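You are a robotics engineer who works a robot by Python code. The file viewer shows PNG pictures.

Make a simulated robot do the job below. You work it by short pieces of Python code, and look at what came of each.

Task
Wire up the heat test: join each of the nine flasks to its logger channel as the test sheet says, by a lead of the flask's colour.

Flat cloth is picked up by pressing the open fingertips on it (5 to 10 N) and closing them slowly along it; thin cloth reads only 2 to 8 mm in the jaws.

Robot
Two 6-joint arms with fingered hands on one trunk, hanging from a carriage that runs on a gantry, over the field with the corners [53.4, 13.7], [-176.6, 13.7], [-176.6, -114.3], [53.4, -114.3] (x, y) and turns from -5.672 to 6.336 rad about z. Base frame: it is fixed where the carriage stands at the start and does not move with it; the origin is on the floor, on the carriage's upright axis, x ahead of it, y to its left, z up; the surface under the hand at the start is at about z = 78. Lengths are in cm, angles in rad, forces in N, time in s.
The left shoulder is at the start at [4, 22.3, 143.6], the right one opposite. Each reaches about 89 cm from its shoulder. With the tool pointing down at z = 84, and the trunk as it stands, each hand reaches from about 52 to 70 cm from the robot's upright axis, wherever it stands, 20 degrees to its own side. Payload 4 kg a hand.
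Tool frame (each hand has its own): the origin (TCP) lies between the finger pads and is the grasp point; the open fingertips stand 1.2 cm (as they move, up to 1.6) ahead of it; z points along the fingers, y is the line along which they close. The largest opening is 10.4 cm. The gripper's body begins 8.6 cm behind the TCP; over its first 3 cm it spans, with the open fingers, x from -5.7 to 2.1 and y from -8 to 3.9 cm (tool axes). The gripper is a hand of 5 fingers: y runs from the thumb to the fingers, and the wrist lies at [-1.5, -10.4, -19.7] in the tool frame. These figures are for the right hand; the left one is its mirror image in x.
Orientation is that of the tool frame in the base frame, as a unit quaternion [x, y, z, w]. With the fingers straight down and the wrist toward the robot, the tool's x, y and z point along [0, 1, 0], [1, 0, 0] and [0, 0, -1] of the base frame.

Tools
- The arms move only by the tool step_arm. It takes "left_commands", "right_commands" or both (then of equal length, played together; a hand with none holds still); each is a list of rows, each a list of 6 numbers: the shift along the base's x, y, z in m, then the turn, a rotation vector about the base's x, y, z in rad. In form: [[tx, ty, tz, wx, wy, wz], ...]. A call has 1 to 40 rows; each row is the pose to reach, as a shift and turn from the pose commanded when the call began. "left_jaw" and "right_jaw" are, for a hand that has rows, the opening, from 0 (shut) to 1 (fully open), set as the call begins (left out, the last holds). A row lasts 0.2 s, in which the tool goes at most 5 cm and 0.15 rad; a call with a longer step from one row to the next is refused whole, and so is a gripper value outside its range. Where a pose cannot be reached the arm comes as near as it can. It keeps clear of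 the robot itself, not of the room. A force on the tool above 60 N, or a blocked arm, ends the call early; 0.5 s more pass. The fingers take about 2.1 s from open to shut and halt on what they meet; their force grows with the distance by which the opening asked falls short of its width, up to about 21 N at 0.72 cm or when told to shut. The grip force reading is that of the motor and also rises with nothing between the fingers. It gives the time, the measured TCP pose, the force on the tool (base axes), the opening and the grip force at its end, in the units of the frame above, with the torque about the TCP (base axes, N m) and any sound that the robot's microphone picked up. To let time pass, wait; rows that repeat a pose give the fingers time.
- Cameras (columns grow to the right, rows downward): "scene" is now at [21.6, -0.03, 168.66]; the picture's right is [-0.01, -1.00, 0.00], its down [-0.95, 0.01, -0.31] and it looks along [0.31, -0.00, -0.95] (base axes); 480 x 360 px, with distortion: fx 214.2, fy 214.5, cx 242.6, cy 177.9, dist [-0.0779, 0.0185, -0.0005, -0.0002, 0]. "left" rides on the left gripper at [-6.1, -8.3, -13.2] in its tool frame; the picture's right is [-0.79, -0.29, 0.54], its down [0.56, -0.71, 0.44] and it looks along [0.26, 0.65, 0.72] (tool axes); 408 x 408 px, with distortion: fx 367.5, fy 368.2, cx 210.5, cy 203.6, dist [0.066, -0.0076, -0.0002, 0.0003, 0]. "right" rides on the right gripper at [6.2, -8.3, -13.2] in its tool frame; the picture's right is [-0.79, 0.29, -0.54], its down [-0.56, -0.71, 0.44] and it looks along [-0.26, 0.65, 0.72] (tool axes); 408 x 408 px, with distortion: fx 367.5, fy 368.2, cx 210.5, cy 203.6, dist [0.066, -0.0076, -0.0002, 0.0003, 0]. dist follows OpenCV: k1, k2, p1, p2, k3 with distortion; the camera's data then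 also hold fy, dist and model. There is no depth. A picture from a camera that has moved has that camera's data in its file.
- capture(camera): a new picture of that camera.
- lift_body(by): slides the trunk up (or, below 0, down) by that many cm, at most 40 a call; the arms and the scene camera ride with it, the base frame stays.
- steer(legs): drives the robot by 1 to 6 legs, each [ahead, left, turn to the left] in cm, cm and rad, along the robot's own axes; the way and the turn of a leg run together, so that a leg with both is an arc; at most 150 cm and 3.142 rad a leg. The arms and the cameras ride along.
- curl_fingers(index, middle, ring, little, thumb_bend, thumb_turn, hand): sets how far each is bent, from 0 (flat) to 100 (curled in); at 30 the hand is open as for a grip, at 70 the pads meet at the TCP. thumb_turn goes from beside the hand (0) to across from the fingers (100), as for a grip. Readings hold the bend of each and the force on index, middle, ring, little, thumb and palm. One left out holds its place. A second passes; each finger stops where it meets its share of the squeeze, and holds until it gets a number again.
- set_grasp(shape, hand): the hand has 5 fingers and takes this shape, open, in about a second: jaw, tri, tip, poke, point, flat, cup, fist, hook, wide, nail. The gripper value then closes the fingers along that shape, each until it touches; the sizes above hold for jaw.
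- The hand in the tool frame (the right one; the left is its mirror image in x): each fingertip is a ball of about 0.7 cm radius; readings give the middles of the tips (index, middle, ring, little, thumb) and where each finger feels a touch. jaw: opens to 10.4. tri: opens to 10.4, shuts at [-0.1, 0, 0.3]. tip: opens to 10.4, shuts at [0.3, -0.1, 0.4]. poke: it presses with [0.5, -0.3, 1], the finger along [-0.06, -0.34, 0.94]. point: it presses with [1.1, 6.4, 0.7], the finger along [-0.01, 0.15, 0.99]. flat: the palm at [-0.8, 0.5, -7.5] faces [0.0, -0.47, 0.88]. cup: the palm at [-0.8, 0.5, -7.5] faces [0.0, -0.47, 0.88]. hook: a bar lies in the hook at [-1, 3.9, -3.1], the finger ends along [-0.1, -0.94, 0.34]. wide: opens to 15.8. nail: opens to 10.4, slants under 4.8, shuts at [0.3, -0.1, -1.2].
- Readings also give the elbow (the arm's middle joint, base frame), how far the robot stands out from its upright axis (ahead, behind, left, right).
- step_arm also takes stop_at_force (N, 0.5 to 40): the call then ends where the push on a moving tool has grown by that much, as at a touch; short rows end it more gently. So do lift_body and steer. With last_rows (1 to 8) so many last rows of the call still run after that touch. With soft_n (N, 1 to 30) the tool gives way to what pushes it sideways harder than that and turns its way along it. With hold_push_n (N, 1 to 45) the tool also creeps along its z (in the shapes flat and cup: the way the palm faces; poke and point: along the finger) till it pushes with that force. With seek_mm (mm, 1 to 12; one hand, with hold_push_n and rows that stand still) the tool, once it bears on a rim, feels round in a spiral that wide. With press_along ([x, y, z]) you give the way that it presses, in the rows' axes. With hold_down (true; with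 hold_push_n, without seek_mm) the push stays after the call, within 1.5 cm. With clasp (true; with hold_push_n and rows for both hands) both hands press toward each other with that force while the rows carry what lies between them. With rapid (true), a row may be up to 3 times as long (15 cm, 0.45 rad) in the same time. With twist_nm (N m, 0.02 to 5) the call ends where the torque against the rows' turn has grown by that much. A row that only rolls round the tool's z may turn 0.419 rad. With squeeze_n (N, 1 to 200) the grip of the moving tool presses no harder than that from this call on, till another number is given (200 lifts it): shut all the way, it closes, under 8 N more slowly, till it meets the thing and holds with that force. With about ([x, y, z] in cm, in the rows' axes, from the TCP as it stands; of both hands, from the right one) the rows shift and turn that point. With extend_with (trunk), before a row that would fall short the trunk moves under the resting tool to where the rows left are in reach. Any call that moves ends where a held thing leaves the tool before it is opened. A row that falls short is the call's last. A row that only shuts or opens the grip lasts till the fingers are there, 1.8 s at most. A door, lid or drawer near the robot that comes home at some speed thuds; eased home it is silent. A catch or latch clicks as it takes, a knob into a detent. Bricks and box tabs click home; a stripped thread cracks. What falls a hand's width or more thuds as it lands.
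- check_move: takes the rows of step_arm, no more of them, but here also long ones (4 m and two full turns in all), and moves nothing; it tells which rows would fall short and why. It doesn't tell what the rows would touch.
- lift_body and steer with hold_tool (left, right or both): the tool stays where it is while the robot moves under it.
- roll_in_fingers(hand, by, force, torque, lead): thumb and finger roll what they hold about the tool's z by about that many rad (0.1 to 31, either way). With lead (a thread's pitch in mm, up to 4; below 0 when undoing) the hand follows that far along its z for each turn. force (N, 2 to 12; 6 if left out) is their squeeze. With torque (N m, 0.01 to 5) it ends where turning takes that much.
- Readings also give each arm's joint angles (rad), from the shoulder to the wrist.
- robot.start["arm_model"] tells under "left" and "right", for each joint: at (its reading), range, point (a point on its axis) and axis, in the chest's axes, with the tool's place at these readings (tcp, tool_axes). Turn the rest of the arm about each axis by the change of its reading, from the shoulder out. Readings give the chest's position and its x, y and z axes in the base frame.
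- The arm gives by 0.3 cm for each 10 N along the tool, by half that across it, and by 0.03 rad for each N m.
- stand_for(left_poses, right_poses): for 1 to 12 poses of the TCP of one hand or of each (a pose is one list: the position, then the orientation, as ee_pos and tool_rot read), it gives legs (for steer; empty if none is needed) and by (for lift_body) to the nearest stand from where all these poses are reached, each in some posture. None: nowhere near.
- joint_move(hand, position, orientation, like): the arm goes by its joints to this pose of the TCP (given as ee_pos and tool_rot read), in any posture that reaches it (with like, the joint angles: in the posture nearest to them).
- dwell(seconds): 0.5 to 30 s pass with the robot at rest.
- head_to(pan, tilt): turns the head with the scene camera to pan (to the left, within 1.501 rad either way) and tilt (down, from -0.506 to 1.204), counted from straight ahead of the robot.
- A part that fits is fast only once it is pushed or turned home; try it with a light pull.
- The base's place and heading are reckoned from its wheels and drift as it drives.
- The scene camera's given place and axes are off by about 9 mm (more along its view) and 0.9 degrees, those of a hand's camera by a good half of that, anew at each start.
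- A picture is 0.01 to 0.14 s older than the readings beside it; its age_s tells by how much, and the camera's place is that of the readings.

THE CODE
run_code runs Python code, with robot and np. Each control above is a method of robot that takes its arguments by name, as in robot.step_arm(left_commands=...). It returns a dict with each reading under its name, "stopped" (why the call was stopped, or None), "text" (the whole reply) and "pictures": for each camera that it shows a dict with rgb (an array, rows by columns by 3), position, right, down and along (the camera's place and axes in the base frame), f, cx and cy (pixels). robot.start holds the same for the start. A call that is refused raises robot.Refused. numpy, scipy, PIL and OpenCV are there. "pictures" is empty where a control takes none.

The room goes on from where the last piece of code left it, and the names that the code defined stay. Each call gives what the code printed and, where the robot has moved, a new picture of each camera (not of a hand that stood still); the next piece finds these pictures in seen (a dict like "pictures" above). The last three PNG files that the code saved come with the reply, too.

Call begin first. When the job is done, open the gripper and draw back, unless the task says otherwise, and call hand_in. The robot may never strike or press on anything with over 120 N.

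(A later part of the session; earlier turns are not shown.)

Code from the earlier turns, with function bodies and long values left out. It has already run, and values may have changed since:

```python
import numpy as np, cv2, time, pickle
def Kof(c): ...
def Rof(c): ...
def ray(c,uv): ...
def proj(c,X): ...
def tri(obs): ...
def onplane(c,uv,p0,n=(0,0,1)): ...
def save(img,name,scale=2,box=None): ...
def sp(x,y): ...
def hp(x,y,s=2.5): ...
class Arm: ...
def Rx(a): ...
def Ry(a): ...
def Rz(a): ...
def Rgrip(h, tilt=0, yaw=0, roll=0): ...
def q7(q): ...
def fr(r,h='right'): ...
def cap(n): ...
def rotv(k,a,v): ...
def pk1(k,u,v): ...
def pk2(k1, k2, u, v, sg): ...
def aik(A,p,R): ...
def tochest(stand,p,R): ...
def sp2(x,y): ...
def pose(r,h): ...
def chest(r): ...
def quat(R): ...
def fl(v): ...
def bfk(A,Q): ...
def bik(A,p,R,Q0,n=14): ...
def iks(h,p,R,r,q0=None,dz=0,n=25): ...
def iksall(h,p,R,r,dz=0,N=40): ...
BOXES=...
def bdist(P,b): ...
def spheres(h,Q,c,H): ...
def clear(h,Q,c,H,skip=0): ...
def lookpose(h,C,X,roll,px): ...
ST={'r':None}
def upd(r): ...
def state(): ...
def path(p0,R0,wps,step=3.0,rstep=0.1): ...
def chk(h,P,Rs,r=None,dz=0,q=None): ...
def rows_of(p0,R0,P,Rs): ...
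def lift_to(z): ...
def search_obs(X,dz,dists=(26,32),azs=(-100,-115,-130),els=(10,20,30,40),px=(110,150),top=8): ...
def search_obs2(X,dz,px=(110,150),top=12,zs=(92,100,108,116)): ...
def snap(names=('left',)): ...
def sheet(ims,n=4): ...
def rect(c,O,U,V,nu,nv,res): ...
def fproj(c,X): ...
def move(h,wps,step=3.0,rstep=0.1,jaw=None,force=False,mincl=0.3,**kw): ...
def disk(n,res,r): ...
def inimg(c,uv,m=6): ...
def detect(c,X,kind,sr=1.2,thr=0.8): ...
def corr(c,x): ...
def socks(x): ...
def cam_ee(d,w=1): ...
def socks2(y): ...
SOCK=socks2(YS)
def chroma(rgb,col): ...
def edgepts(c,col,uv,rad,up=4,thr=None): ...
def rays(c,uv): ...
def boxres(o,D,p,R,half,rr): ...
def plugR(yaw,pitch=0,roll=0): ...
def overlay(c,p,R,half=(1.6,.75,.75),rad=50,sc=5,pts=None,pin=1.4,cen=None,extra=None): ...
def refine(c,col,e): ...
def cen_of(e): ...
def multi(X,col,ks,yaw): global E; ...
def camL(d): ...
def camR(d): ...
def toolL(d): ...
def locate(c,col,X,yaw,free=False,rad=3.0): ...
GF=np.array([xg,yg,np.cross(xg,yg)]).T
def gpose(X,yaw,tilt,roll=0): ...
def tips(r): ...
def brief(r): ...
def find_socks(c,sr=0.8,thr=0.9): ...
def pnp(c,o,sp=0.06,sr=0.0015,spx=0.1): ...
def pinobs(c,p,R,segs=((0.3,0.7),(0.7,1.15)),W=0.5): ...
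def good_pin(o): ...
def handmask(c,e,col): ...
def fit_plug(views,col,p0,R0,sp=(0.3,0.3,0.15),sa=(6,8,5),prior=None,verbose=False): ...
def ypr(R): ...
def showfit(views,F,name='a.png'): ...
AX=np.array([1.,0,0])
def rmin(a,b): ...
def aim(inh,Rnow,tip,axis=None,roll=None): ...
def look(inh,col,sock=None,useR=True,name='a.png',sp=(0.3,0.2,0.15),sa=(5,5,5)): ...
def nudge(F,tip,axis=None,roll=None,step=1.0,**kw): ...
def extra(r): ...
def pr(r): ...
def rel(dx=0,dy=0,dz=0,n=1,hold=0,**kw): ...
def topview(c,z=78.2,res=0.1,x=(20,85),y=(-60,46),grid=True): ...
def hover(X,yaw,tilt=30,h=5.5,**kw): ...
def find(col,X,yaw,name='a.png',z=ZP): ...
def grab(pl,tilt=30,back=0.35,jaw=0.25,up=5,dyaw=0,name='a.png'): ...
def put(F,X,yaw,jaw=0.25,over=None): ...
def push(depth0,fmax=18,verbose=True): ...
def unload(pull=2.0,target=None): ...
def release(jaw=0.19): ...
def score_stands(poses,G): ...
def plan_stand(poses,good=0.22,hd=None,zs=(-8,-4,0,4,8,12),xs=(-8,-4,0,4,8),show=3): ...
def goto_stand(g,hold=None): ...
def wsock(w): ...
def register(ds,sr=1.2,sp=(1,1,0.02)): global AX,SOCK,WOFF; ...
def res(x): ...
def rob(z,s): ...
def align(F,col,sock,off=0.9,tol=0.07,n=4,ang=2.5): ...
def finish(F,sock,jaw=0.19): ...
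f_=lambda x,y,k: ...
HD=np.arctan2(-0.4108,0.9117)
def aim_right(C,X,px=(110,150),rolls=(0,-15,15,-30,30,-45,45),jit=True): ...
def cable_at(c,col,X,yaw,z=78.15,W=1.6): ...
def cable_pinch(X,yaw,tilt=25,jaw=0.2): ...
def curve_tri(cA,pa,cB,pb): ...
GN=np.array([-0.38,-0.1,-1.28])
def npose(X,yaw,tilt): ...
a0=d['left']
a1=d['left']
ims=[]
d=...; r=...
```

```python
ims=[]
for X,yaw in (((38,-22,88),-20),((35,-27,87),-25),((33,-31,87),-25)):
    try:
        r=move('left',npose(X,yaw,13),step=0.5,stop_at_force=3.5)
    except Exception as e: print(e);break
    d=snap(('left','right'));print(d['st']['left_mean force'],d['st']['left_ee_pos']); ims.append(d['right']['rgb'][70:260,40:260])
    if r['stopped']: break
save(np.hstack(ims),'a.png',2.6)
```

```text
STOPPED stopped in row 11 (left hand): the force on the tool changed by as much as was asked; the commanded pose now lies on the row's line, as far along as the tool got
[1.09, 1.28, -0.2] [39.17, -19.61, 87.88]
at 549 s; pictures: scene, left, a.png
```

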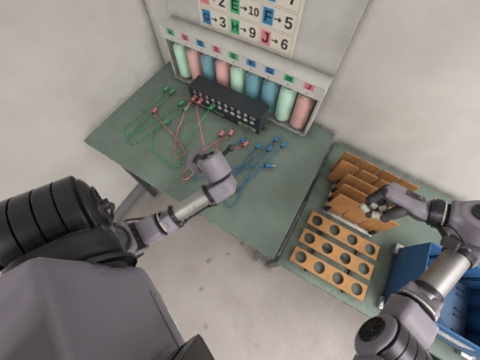

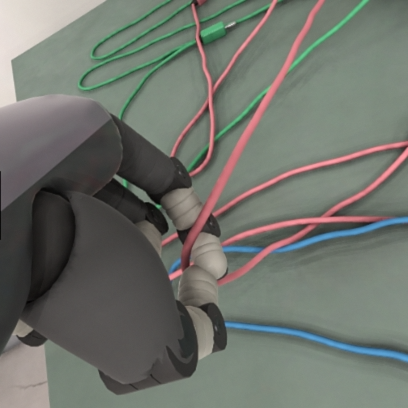

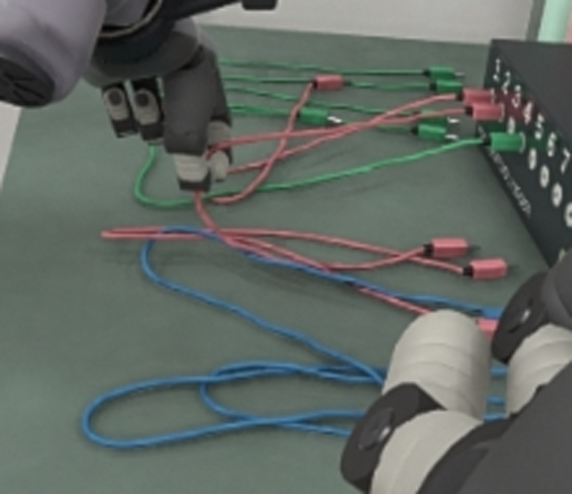

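```python
ims=[]
for X,yaw in (((34,-25,87),-10),((30,-29,87),-10),((27,-33,87),-10)):
    try:
        r=move('left',npose(X,yaw,13),step=0.5,stop_at_force=5)
    except Exception as e: print(e);break
    d=snap(('left','right'));print(d['st']['left_mean force'],d['st']['left_ee_pos'],r.get('heard')); ims.append(d['right']['rgb'][70:260,20:260])
    if r['stopped']: break
if ims: save(np.hstack(ims),'a.png',2.4)
```

```text
STOPPED stopped in row 12 (left hand): the force on the tool changed by as much as was asked; the commanded pose now lies on the row's line, as far along as the tool got
[2.0, 1.6, -0.81] [35.87, -22.7, 86.51] None
at 555 s; pictures: scene, left, a.png
```

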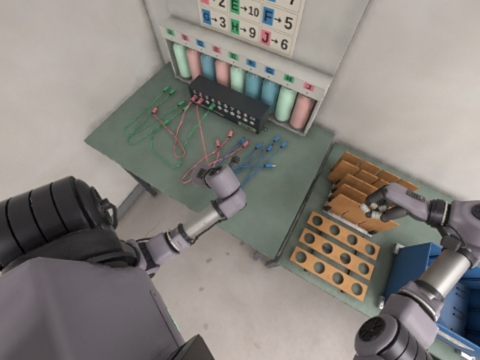

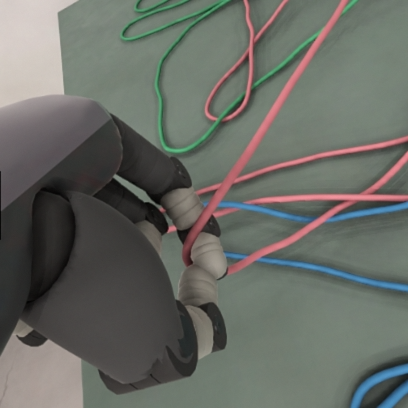

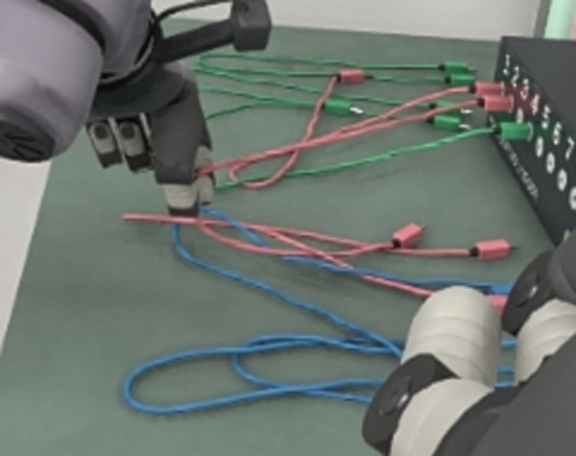

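```python
save(d['left'],'a.png',5,(170,110,408,310)); save(d['right'],'b.png',8,(80,130,250,220))
```

```text
at 555 s; pictures: a.png, b.png
```

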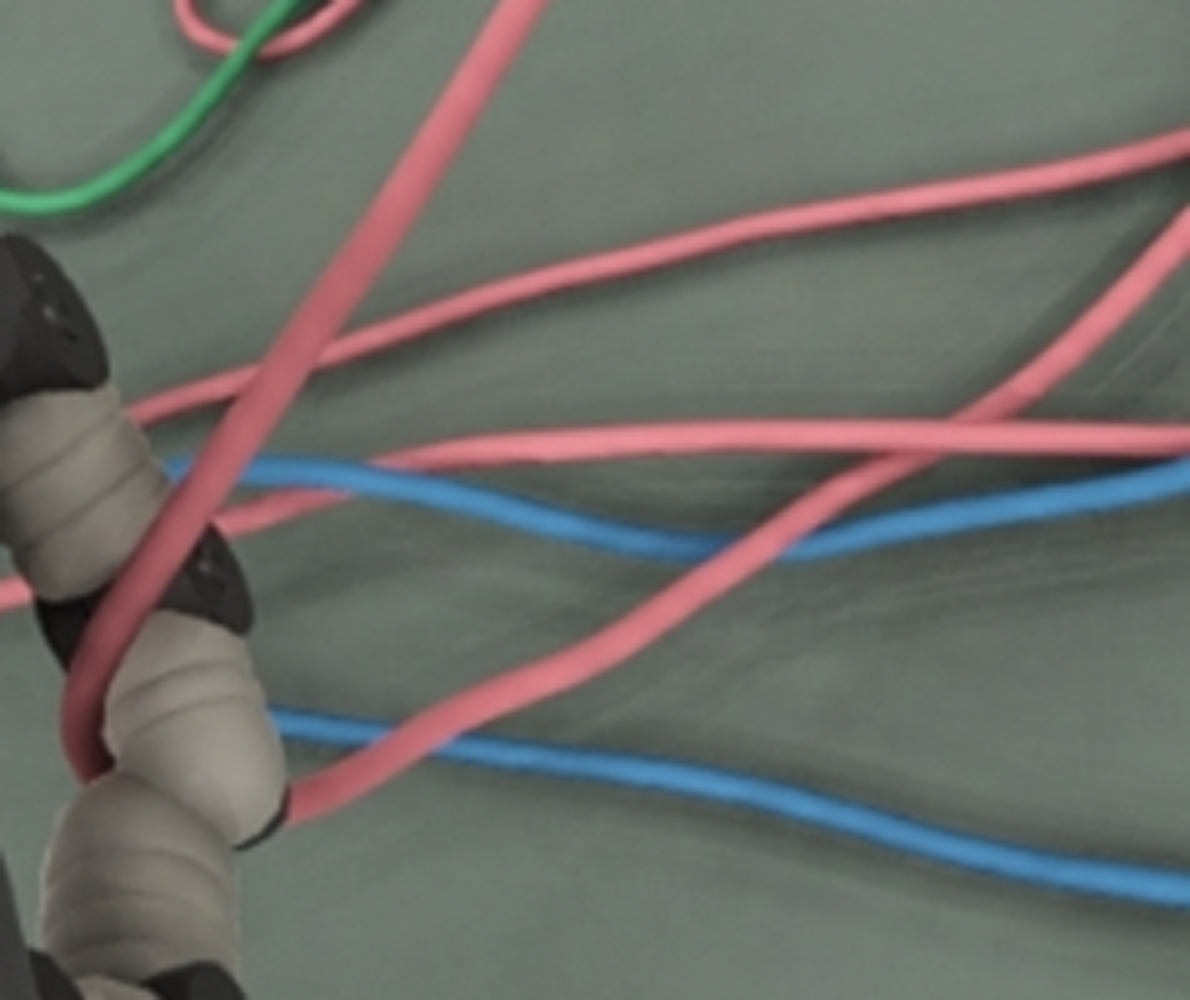

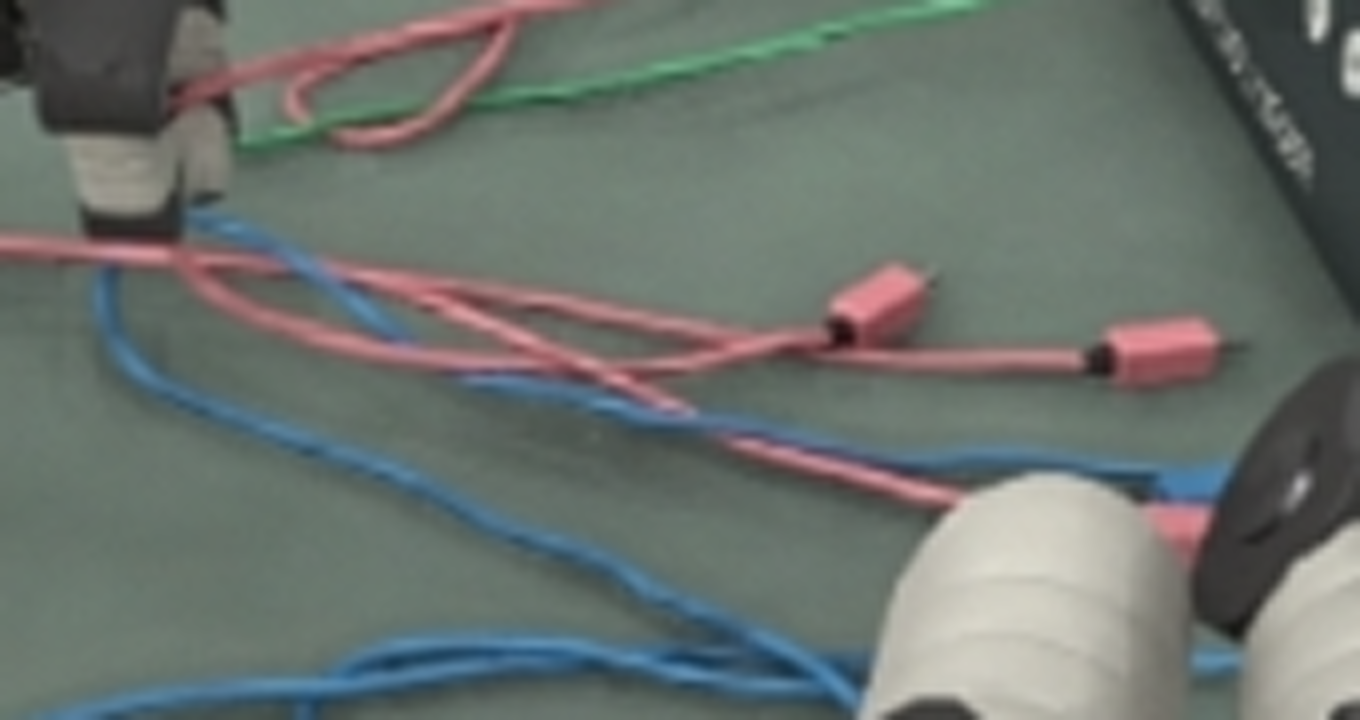

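```python
ims=[]
r=move('left',npose((39,-22,88),-10,13),step=0.7,stop_at_force=5)
r=upd(robot.lift_body(by=10,stop_at_force=4));print(r['stopped'])
d=snap(('left','right'));print(d['st']['left_mean force'],d['st']['left_ee_pos']); ims.append(d['right']['rgb'][100:320,20:260])
r=rel(4.5,3,0,n=6,stop_at_force=4)
r=upd(robot.lift_body(by=9,stop_at_force=4));print(r['stopped'])
d=snap(('left','right'));print(d['st']['left_mean force'],d['st']['left_ee_pos']); ims.append(d['right']['rgb'][130:350,20:260])
save(np.hstack(ims),'a.png',3.2)
```

```text
None
[1.53, 1.56, -0.86] [38.89, -22.01, 96.7]
None
[1.06, 1.44, -1.22] [43.49, -19.08, 105.68]
at 576 s; pictures: scene, right, left, a.png
```

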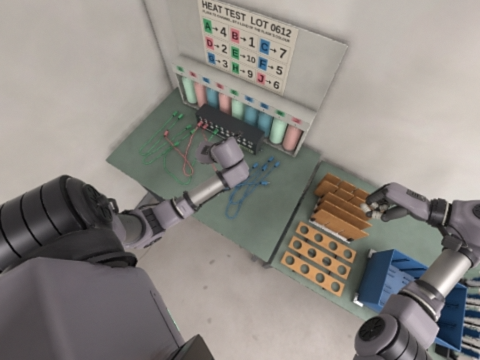

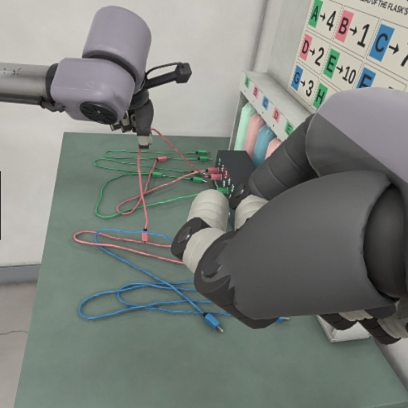

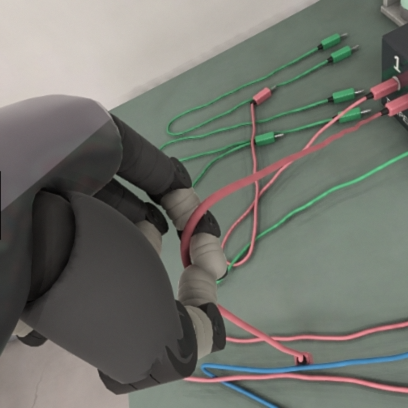

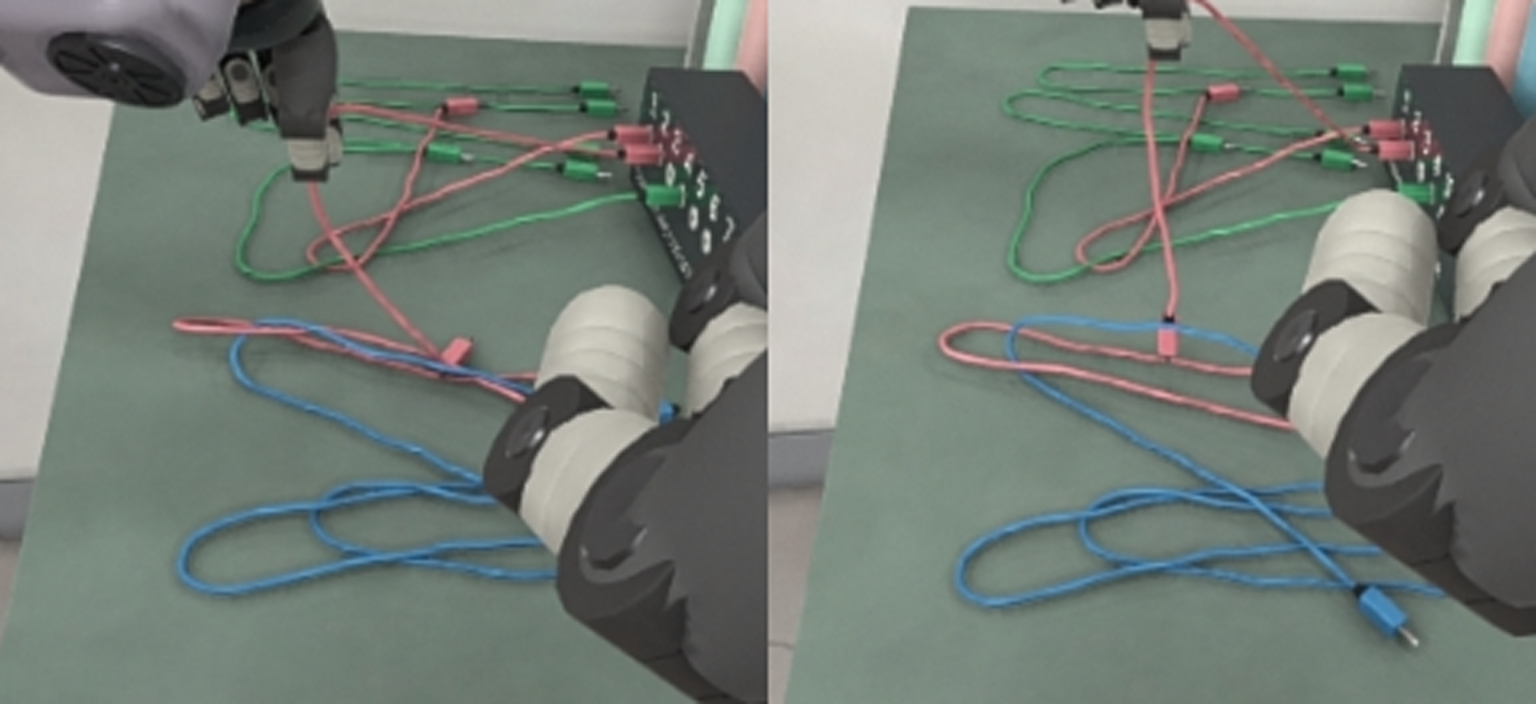

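```python
print(tri([(camL(d),(304,359)),(camR(d),(146,238))]))
def drive(dx,dy,**kw):
    c,H=chest(ST['r']); dv=H.T@np.array([dx,dy,0.]); r=upd(robot.steer(legs=[[float(dv[0]),float(dv[1]),0]],**kw))
    if r['stopped']: print('STOPPED',r['stopped'])
    return r
def ring(): 
    p,R=pose(ST['r'],'left'); return p+R@GN
r=drive(-3,5,stop_at_force=4); r=upd(robot.lift_body(by=2,stop_at_force=4)); r=drive(-5,6,stop_at_force=4)
robot.dwell(seconds=2)
d=snap(('left','right'));print(ring(),d['st']['left_mean force'])
save(np.hstack([d['left']['rgb'],d['right']['rgb']]),'a.png',2)
```

```text
(array([ 44.251, -17.681,  82.109]), [0.16, 0.16])
[ 35.573  -8.103 108.904] [1.55, 0.75, -1.93]
at 587 s; pictures: scene, right, left, a.png
```

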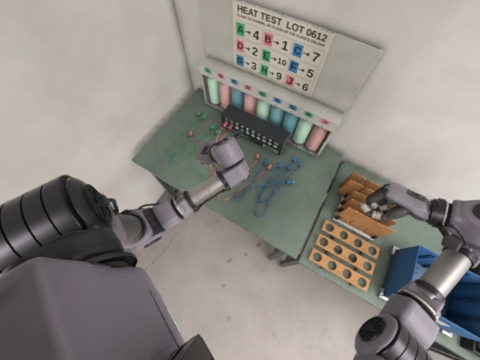

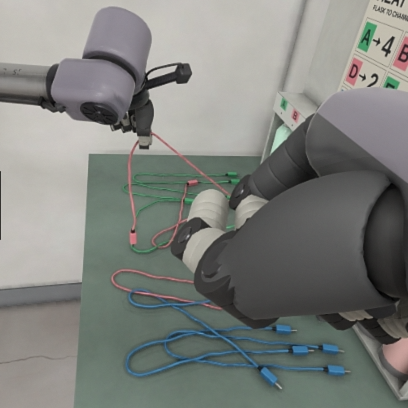

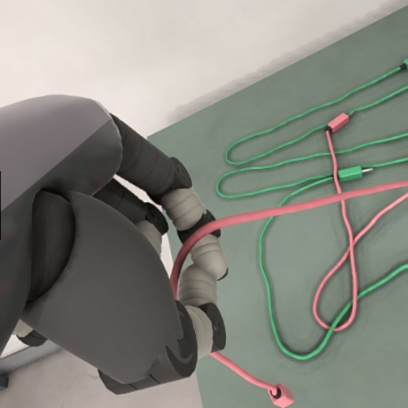

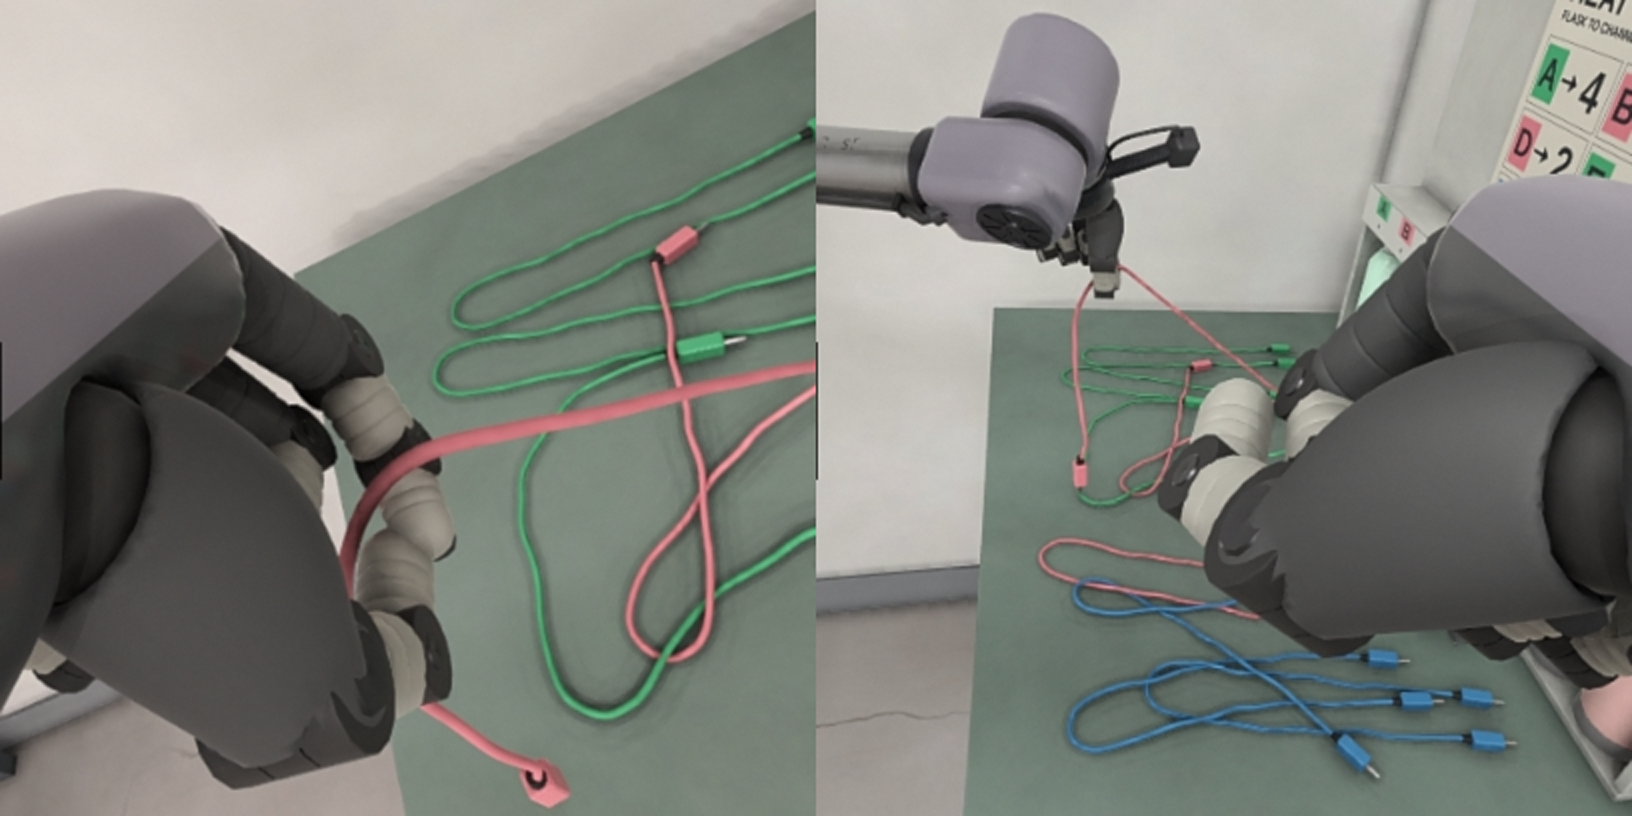

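```python
r=drive(2.5,-2.5)
r=upd(robot.lift_body(by=-3.6))
ims=[]
for X in ((36,-5,103.5),(34,0,100),(31.5,5,95),(29.5,9,89.5),(28.5,11.5,84.5)):
    x=ring(); drive(X[0]-x[0],X[1]-x[1],stop_at_force=4); upd(robot.lift_body(by=float(X[2]-x[2])))
    d=snap(('left','right')); ims.append(d['right']['rgb'][100:320,40:260]); print(ring(),d['st']['left_mean force'],d['st']['chest position'])
save(sheet(ims[1:],2),'a.png',2.4)
```

```text
[ 35.973  -4.984 103.444] [0.21, 0.08, -0.08] [-15.55, -31.99, 149.32]
[33.843 -0.094 99.894] [-0.11, 0.17, -0.4] [-17.56, -26.97, 145.84]
[31.653  5.046 95.014] [-0.14, 0.17, 0.47] [-19.93, -21.95, 141.09]
[29.503  9.036 89.474] [-0.42, -0.33, -0.16] [-21.95, -18.11, 135.61]
[28.703 11.466 84.534] [-0.29, 0.25, -0.35] [-22.95, -15.5, 130.58]
at 612 s; pictures: scene, right, left, a.png
```

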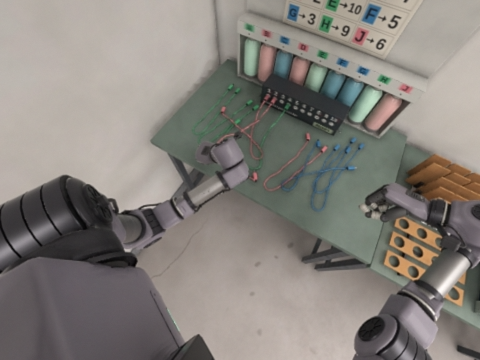

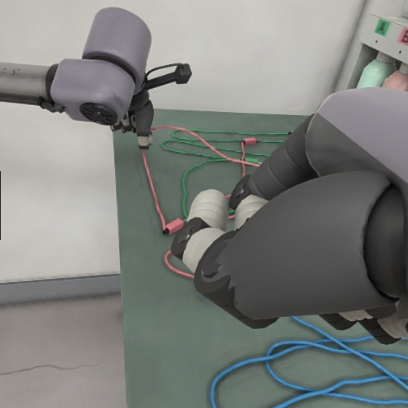

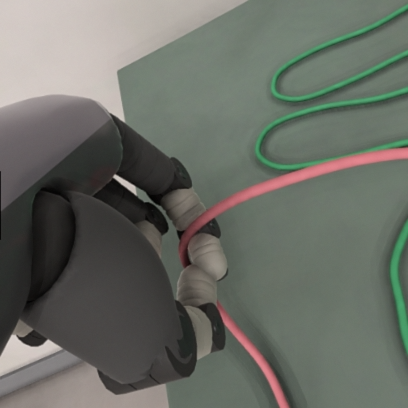

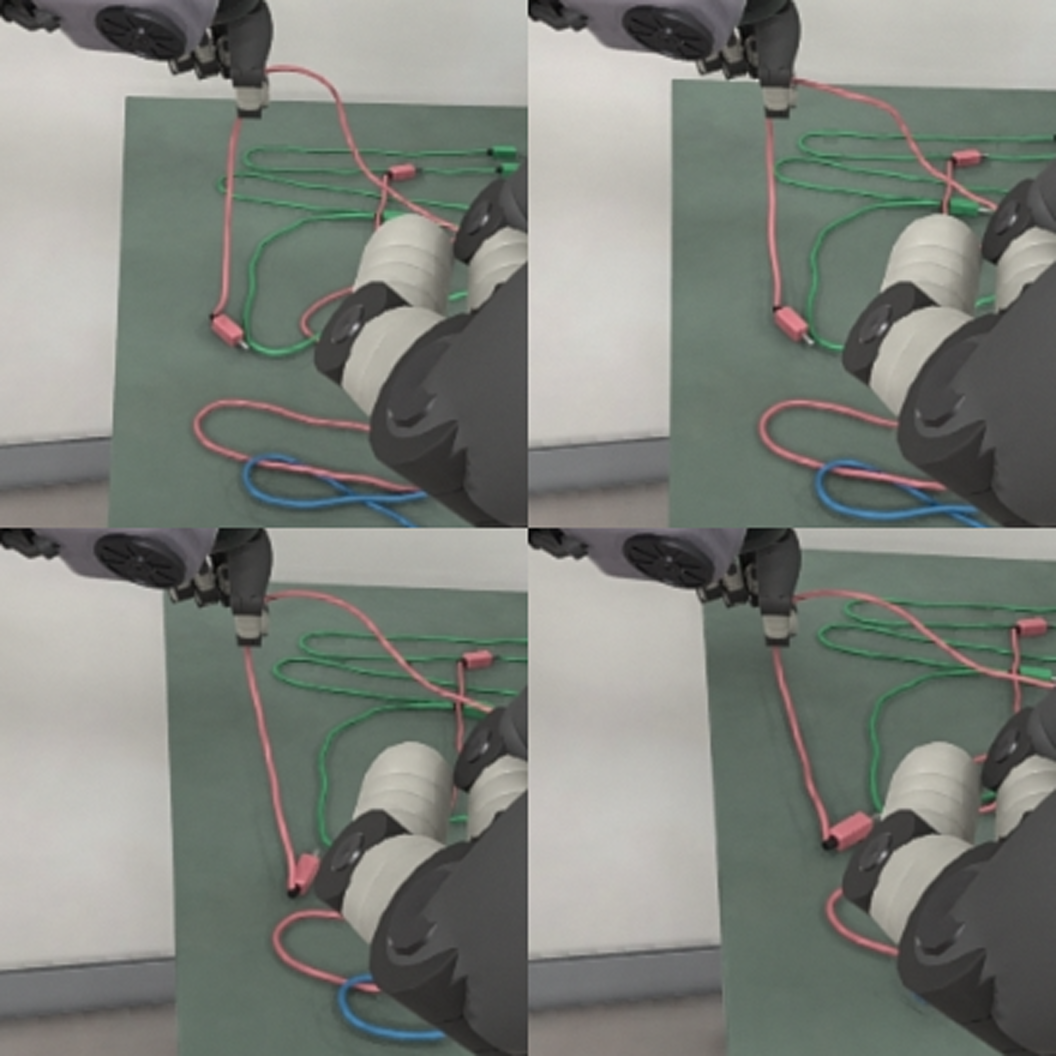

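```python
drive(2,4.5,stop_at_force=4)
rel(0,0,-3.5,n=5,stop_at_force=3)
r=rel(hold=8,left_jaw=0.35); r=rel(0,0,10,n=10,stop_at_force=3); print(r['stopped'])
r=upd(robot.set_grasp(shape='tip',hand='left')); rel(hold=6,left_jaw=0.25)
lift_to(138); 
move('left',gpose((36,14,100),0,28))
d=snap(('left','right','scene')); save(topview(d['scene'],x=(18,75),y=(-55,40),res=0.08),'b.png',1)
```

```text
None
at 632 s; pictures: scene, right, left, b.png
```

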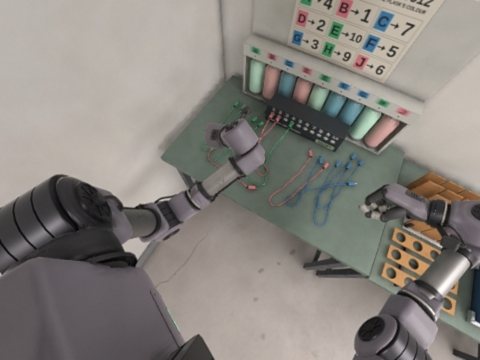

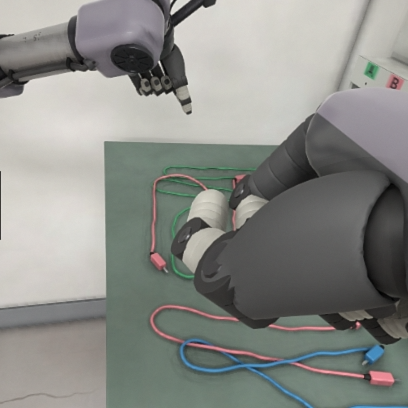

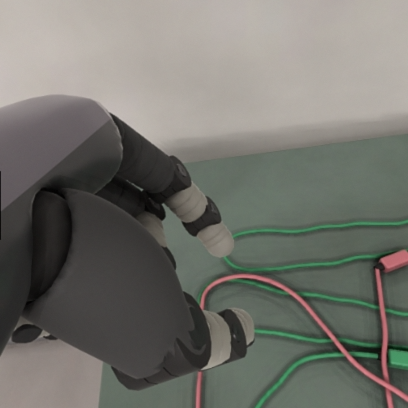

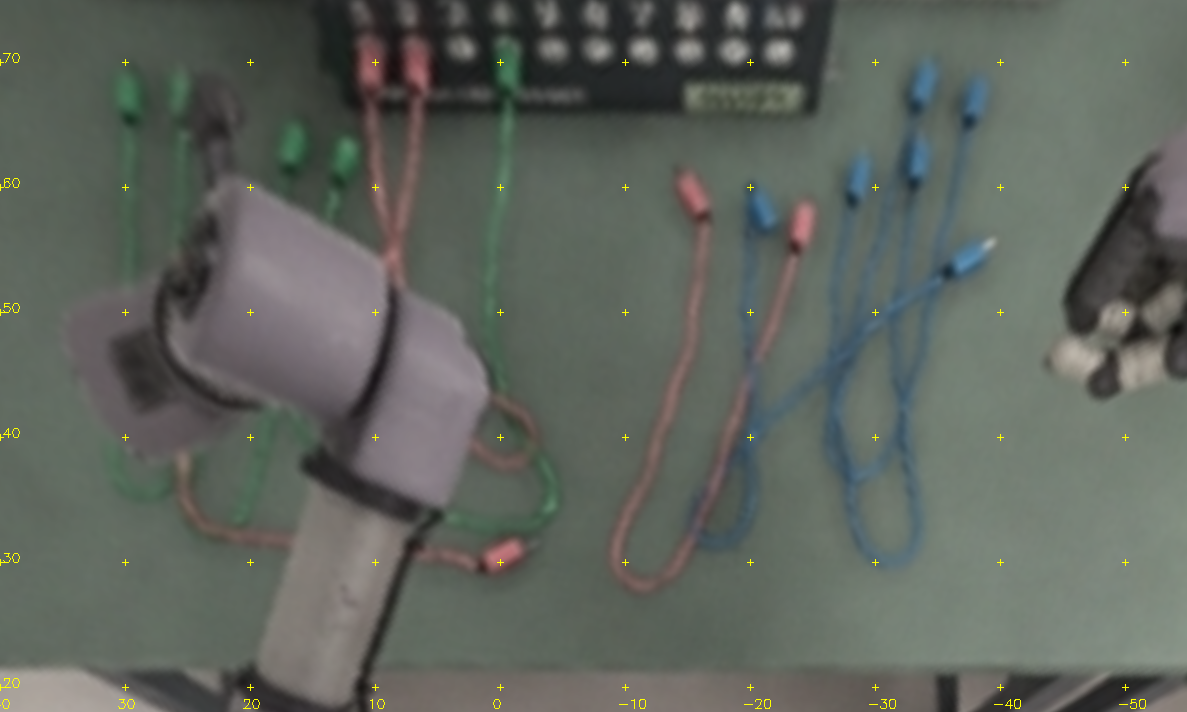

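```python
save(d['right'],'a.png',5,(140,290,408,408))
```

```text
at 632 s; pictures: a.png
```

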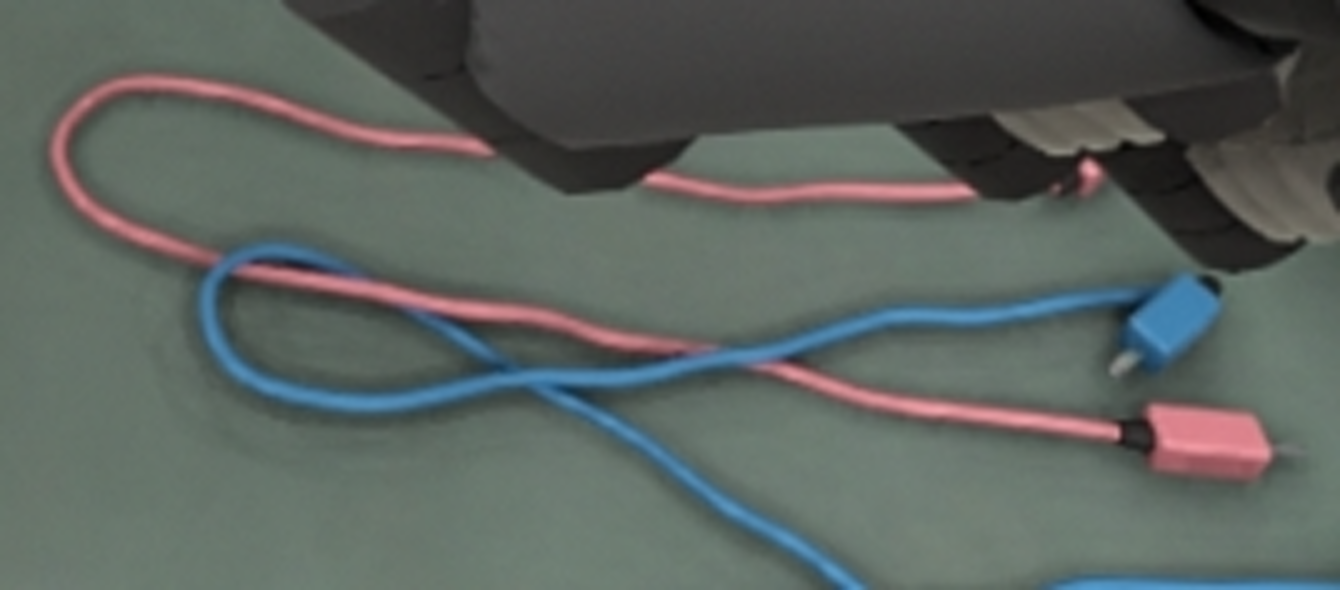

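```python
src=open('lib16.py').read().replace("(M>0.05)&(cl>3.5)","(M>0.03)&(cl>3.5)"); open('lib16.py','w').write(src); exec(src)
g=plan_stand([gpose((59.5,-15.7,79),20,30),gpose((56,-17,85),20,30),gpose((66,-9,84.4),0,30),gpose((62,-9,90),0,30),gpose((57,-24.5,79),-10,30)],xs=(-4,0,4),zs=(-4,0))
move('left',gpose((32,14,102),0,28))
goto_stand(np.r_[2,-46,134,HD])
aim_right((54,-72,118),(64,-9,86),px=(120,150))
move('left',gpose((57,-19,89),0,35)); d2=snap(('left','right')); register([d2])
hover((59.5,-15.7),15)
pl=find('r',(59.5,-15.7),20,name='b.png')
```

```text
here [-9. -9. -9. -9. -9.]
[  0.   -58.   134.    -0.42] [0.29 0.28 0.57 0.37 0.55]
[  0.   -54.   134.    -0.42] [0.28 0.24 0.6  0.48 0.45]
[  0.   -62.   134.    -0.42] [0.29 0.24 0.51 0.27 0.56]
stand [2.26, -45.3, 133.96] -0.415 hand [54.67, -20.21, 97.9]
right camera at [ 51. -72. 118.] roll 0 [0.988, -0.15, 0.0, 0.531, -2.183, 1.644, 2.107]
registered [ 0.025 -0.008  0.   ] sd [0.05  0.044 0.001] n [5, 9] max res 2.2
plug [ 60.44 -16.14  78.55] 29.2 inliers 0.89
at 641 s; pictures: scene, right, left, b.png
```

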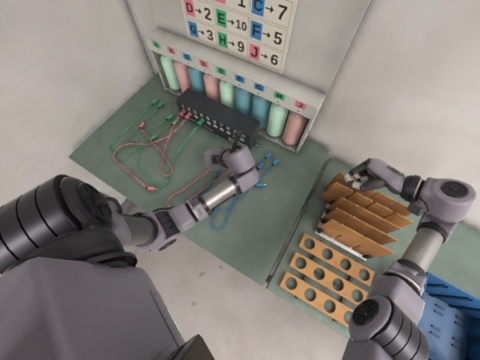

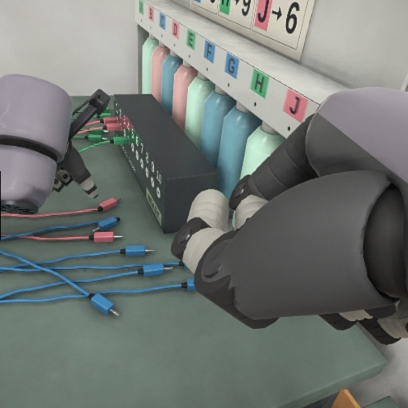

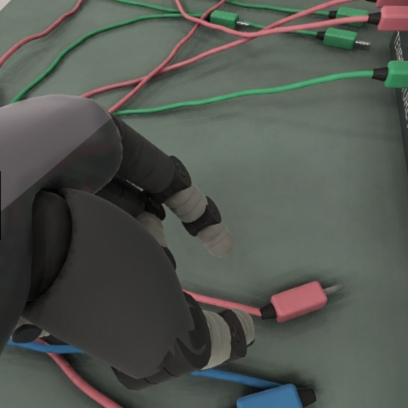

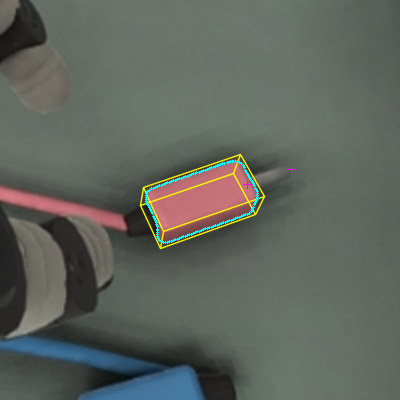

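```python
src=open('lib15.py').read().replace("sp=(0.2,0.12,0.1),sa=(3,3,4)","sp=(0.2,0.06,0.04),sa=(2,1.2,4)"); open('lib15.py','w').write(src); exec(src)
F=grab(pl,jaw=0.22,up=5,back=0.45,name=None)
p,R=F['tool']
move('left',aim(F['inh'],R,SOCK['6']-4.5*AX,roll=0),step=1.2)
F=look(F['inh'],'r','6',name='b.png',sp=(0.2,0.1,0.08),sa=(3,2.5,5))
```

```text
STOPPED stopped in row 11 (left hand): the force on the tool changed by as much as was asked; the commanded pose now lies on the row's line, as far along as the tool got
tips z [79.05 79.04]
t 649.7 stop None ee [59.64, -16.54, 78.99] F [0.76, -0.41, 2.94] w 1.41 ff [11.2, 0.1, 0.0, 0.0, 14.4, 0.0] tips [-0.64, 0.96, 0.25] [-0.06, -1.04, 0.24] {}
on table [ 60.31 -16.23  78.56] [23.8 -0.1  1. ] in hand [-0.339 -0.098  0.768] [-0.811 -0.307  0.499]
t 652.5 stop None ee [59.61, -16.57, 83.93] F [-0.3, -0.1, -0.2] w 1.32 ff [4.8, 0.0, 0.0, 0.1, 4.7, 0.0] tips [-0.56, 1.04, 0.27] [-0.2, -1.16, 0.27] {}
   plug from pinch [ 0.35 -0.01 -0.47]
socks L 0 0 [0. 0. 0.] R 11 0.06 | change [ 0.08  0.01  0.02  0.64 -0.93  4.87] ypr [28.6  0.9  1.6] sd [0.01 0.04 0.1 ] pins [[-0.01, -0.01]] ff 5.2 5.1 F [-0.14, 0.05, -0.06]
   plug from pinch [ 0.35 -0.   -0.48]
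socks L 3 0.01 [ 0.01 -0.   -0.03] R 11 0.07 | change [-0.    0.01 -0.02  0.96  0.62 -0.61] ypr [-0.7 -0.4  2.5] sd [0.01 0.02 0.05] pins [[-0.0, 0.01], [-0.0, 0.02]] ff 5.1 5.0 F [-0.03, -0.05, 0.3]
   tip - socket [-4.46  -0.202 -0.049]
at 655 s; pictures: scene, left, b.png
```

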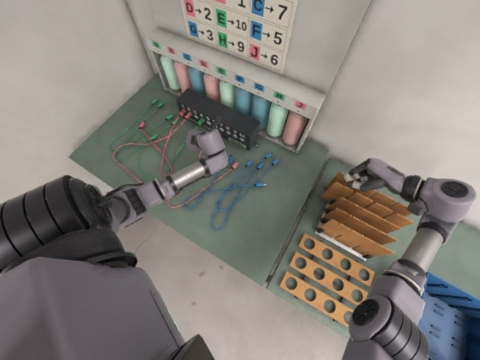

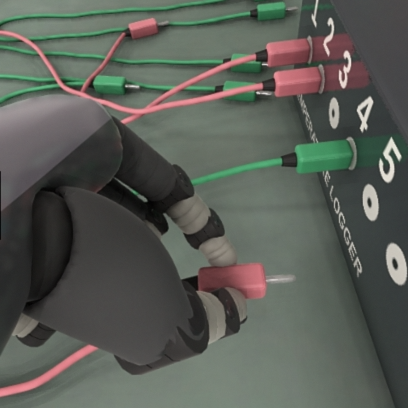

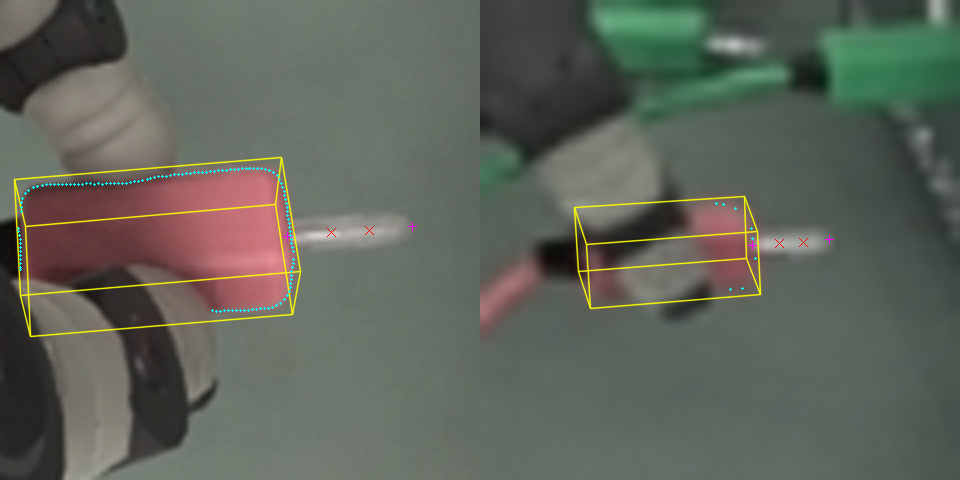

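```python
F=align(F,'r','6')
e=F['tip']-SOCK['6']
if np.hypot(e[1],e[2])<0.1: print(finish(F,'6'))
```

```text
plug from pinch [ 0.35 -0.   -0.51]
socks L 4 0.06 [ 0.    0.05 -0.03] R 10 0.06 | change [-0.02  0.   -0.04  0.27  0.96 -0.27] ypr [-0.9 -1.4  2.8] sd [0.01 0.02 0.04] pins [[-0.0, 0.01], [0.02, 0.08]] ff 4.9 4.9 F [-0.16, -0.47, -0.15]
   tip - socket [-0.958  0.105 -0.013]
   plug from pinch [ 0.34 -0.   -0.51]
socks L 4 0.03 [ 0.05 -0.   -0.07] R 10 0.07 | change [-0.   -0.    0.01 -0.04 -0.51 -0.46] ypr [-1.3 -0.8  2.8] sd [0.01 0.02 0.05] pins [[0.0, 0.0], [-0.12, 0.03]] ff 4.8 4.8 F [-0.26, 0.23, 0.28]
   tip - socket [-0.919 -0.015  0.011]
0.07:0.4,0.2,-0.2 | 0.24:-0.3,0.1,0.1 | 0.50:-3.0,0.1,0.1 | 0.64:-5.2,0.5,0.8 | 0.96:-6.4,0.1,0.6 | 1.09:-9.9,0.2,1.2 | 1.10:-12.6,-1.4,1.2 | 1.51:-11.2,-0.8,0.7 snap | 1.48:-12.1,0.1,0.7 | 1.52:-14.9,-0.2,2.0
65.21:-8.8,-0.6,-0.8 | 65.19:-4.6,0.3,-0.7 | 65.16:-0.6,0.6,-1.0 | 65.24:2.2,-0.0,0.4
True
at 678 s; pictures: scene, left, a.png
```

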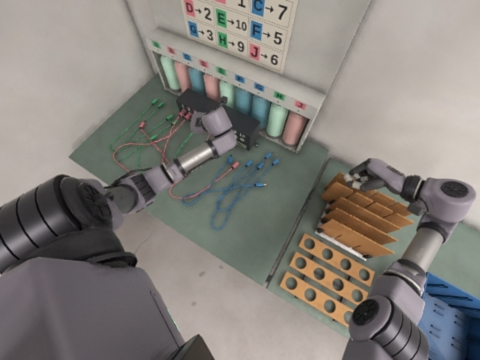

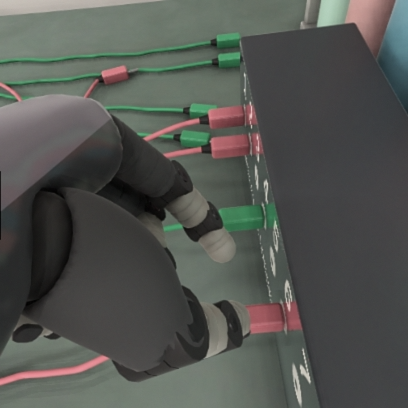

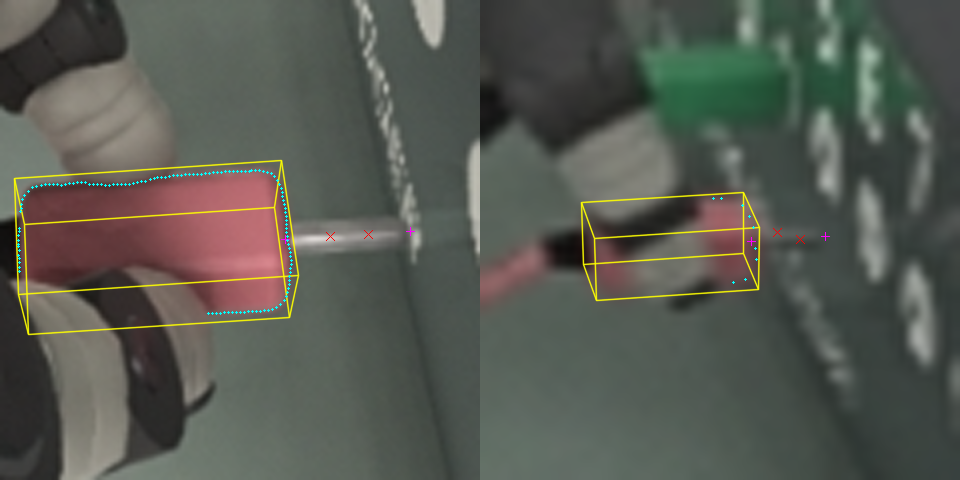

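```python
move('left',[gpose((58,-15,91),0,30),gpose((54,-24,89),-5,30)],step=2)
g=plan_stand([gpose((57,-24.5,79),-10,30),gpose((53.5,-26,84),-10,30),gpose((57,-37,85),-25,30),gpose((58,-48,79),-35,30),gpose((58,-48,87),-35,30)],xs=(-12,-8,-4,0),zs=(-4,0))
goto_stand(np.r_[-6,-63,132,HD])
hover((57.5,-24.7),-10)
pl=find('r',(57.5,-24.7),-10,name='b.png')
```

```text
here [ 0.22  0.14 -0.04 -0.15 -0.23]
[ -8.   -66.   130.    -0.42] [0.67 0.58 0.62 0.35 0.38]
[ -8.   -66.   134.    -0.42] [0.64 0.63 0.58 0.34 0.37]
[ -4.   -66.   130.    -0.42] [0.61 0.51 0.6  0.33 0.35]
Traceback (most recent call last):
  File "code108", line 4, in <module>
    goto_stand(np.r_[-6,-63,132,HD])
    ~~~~~~~~~~^^^^^^^^^^^^^^^^^^^^^^
RuntimeError: drive too close for left
at 681 s; pictures: scene, left
```

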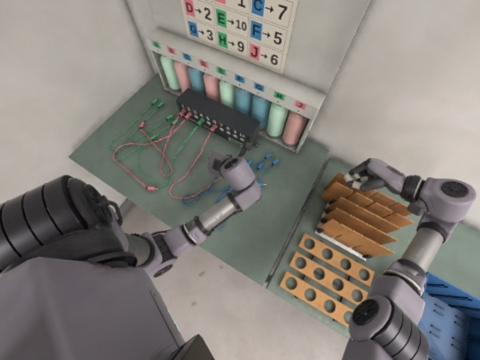

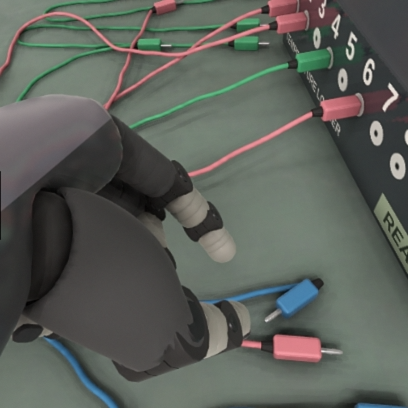

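```python
BOXES['table2']=([22,-250,0],[95,-57,82]); BOXES['dividers']=([48,-94,0],[78,-60,92]); BOXES['crate']=([24,-250,0],[95,-95,94])
goto_stand(np.r_[-6,-63,132,HD],hold='left')
hover((57.5,-24.7),-10)
pl=find('r',(57.5,-24.7),-10,name='b.png')
```

```text
stand [-6.15, -63.14, 132.35] -0.423 hand [53.46, -24.68, 89.06]
plug [ 58.08 -25.03  78.55] -14.3 inliers 0.91
at 688 s; pictures: scene, right, left, b.png
```

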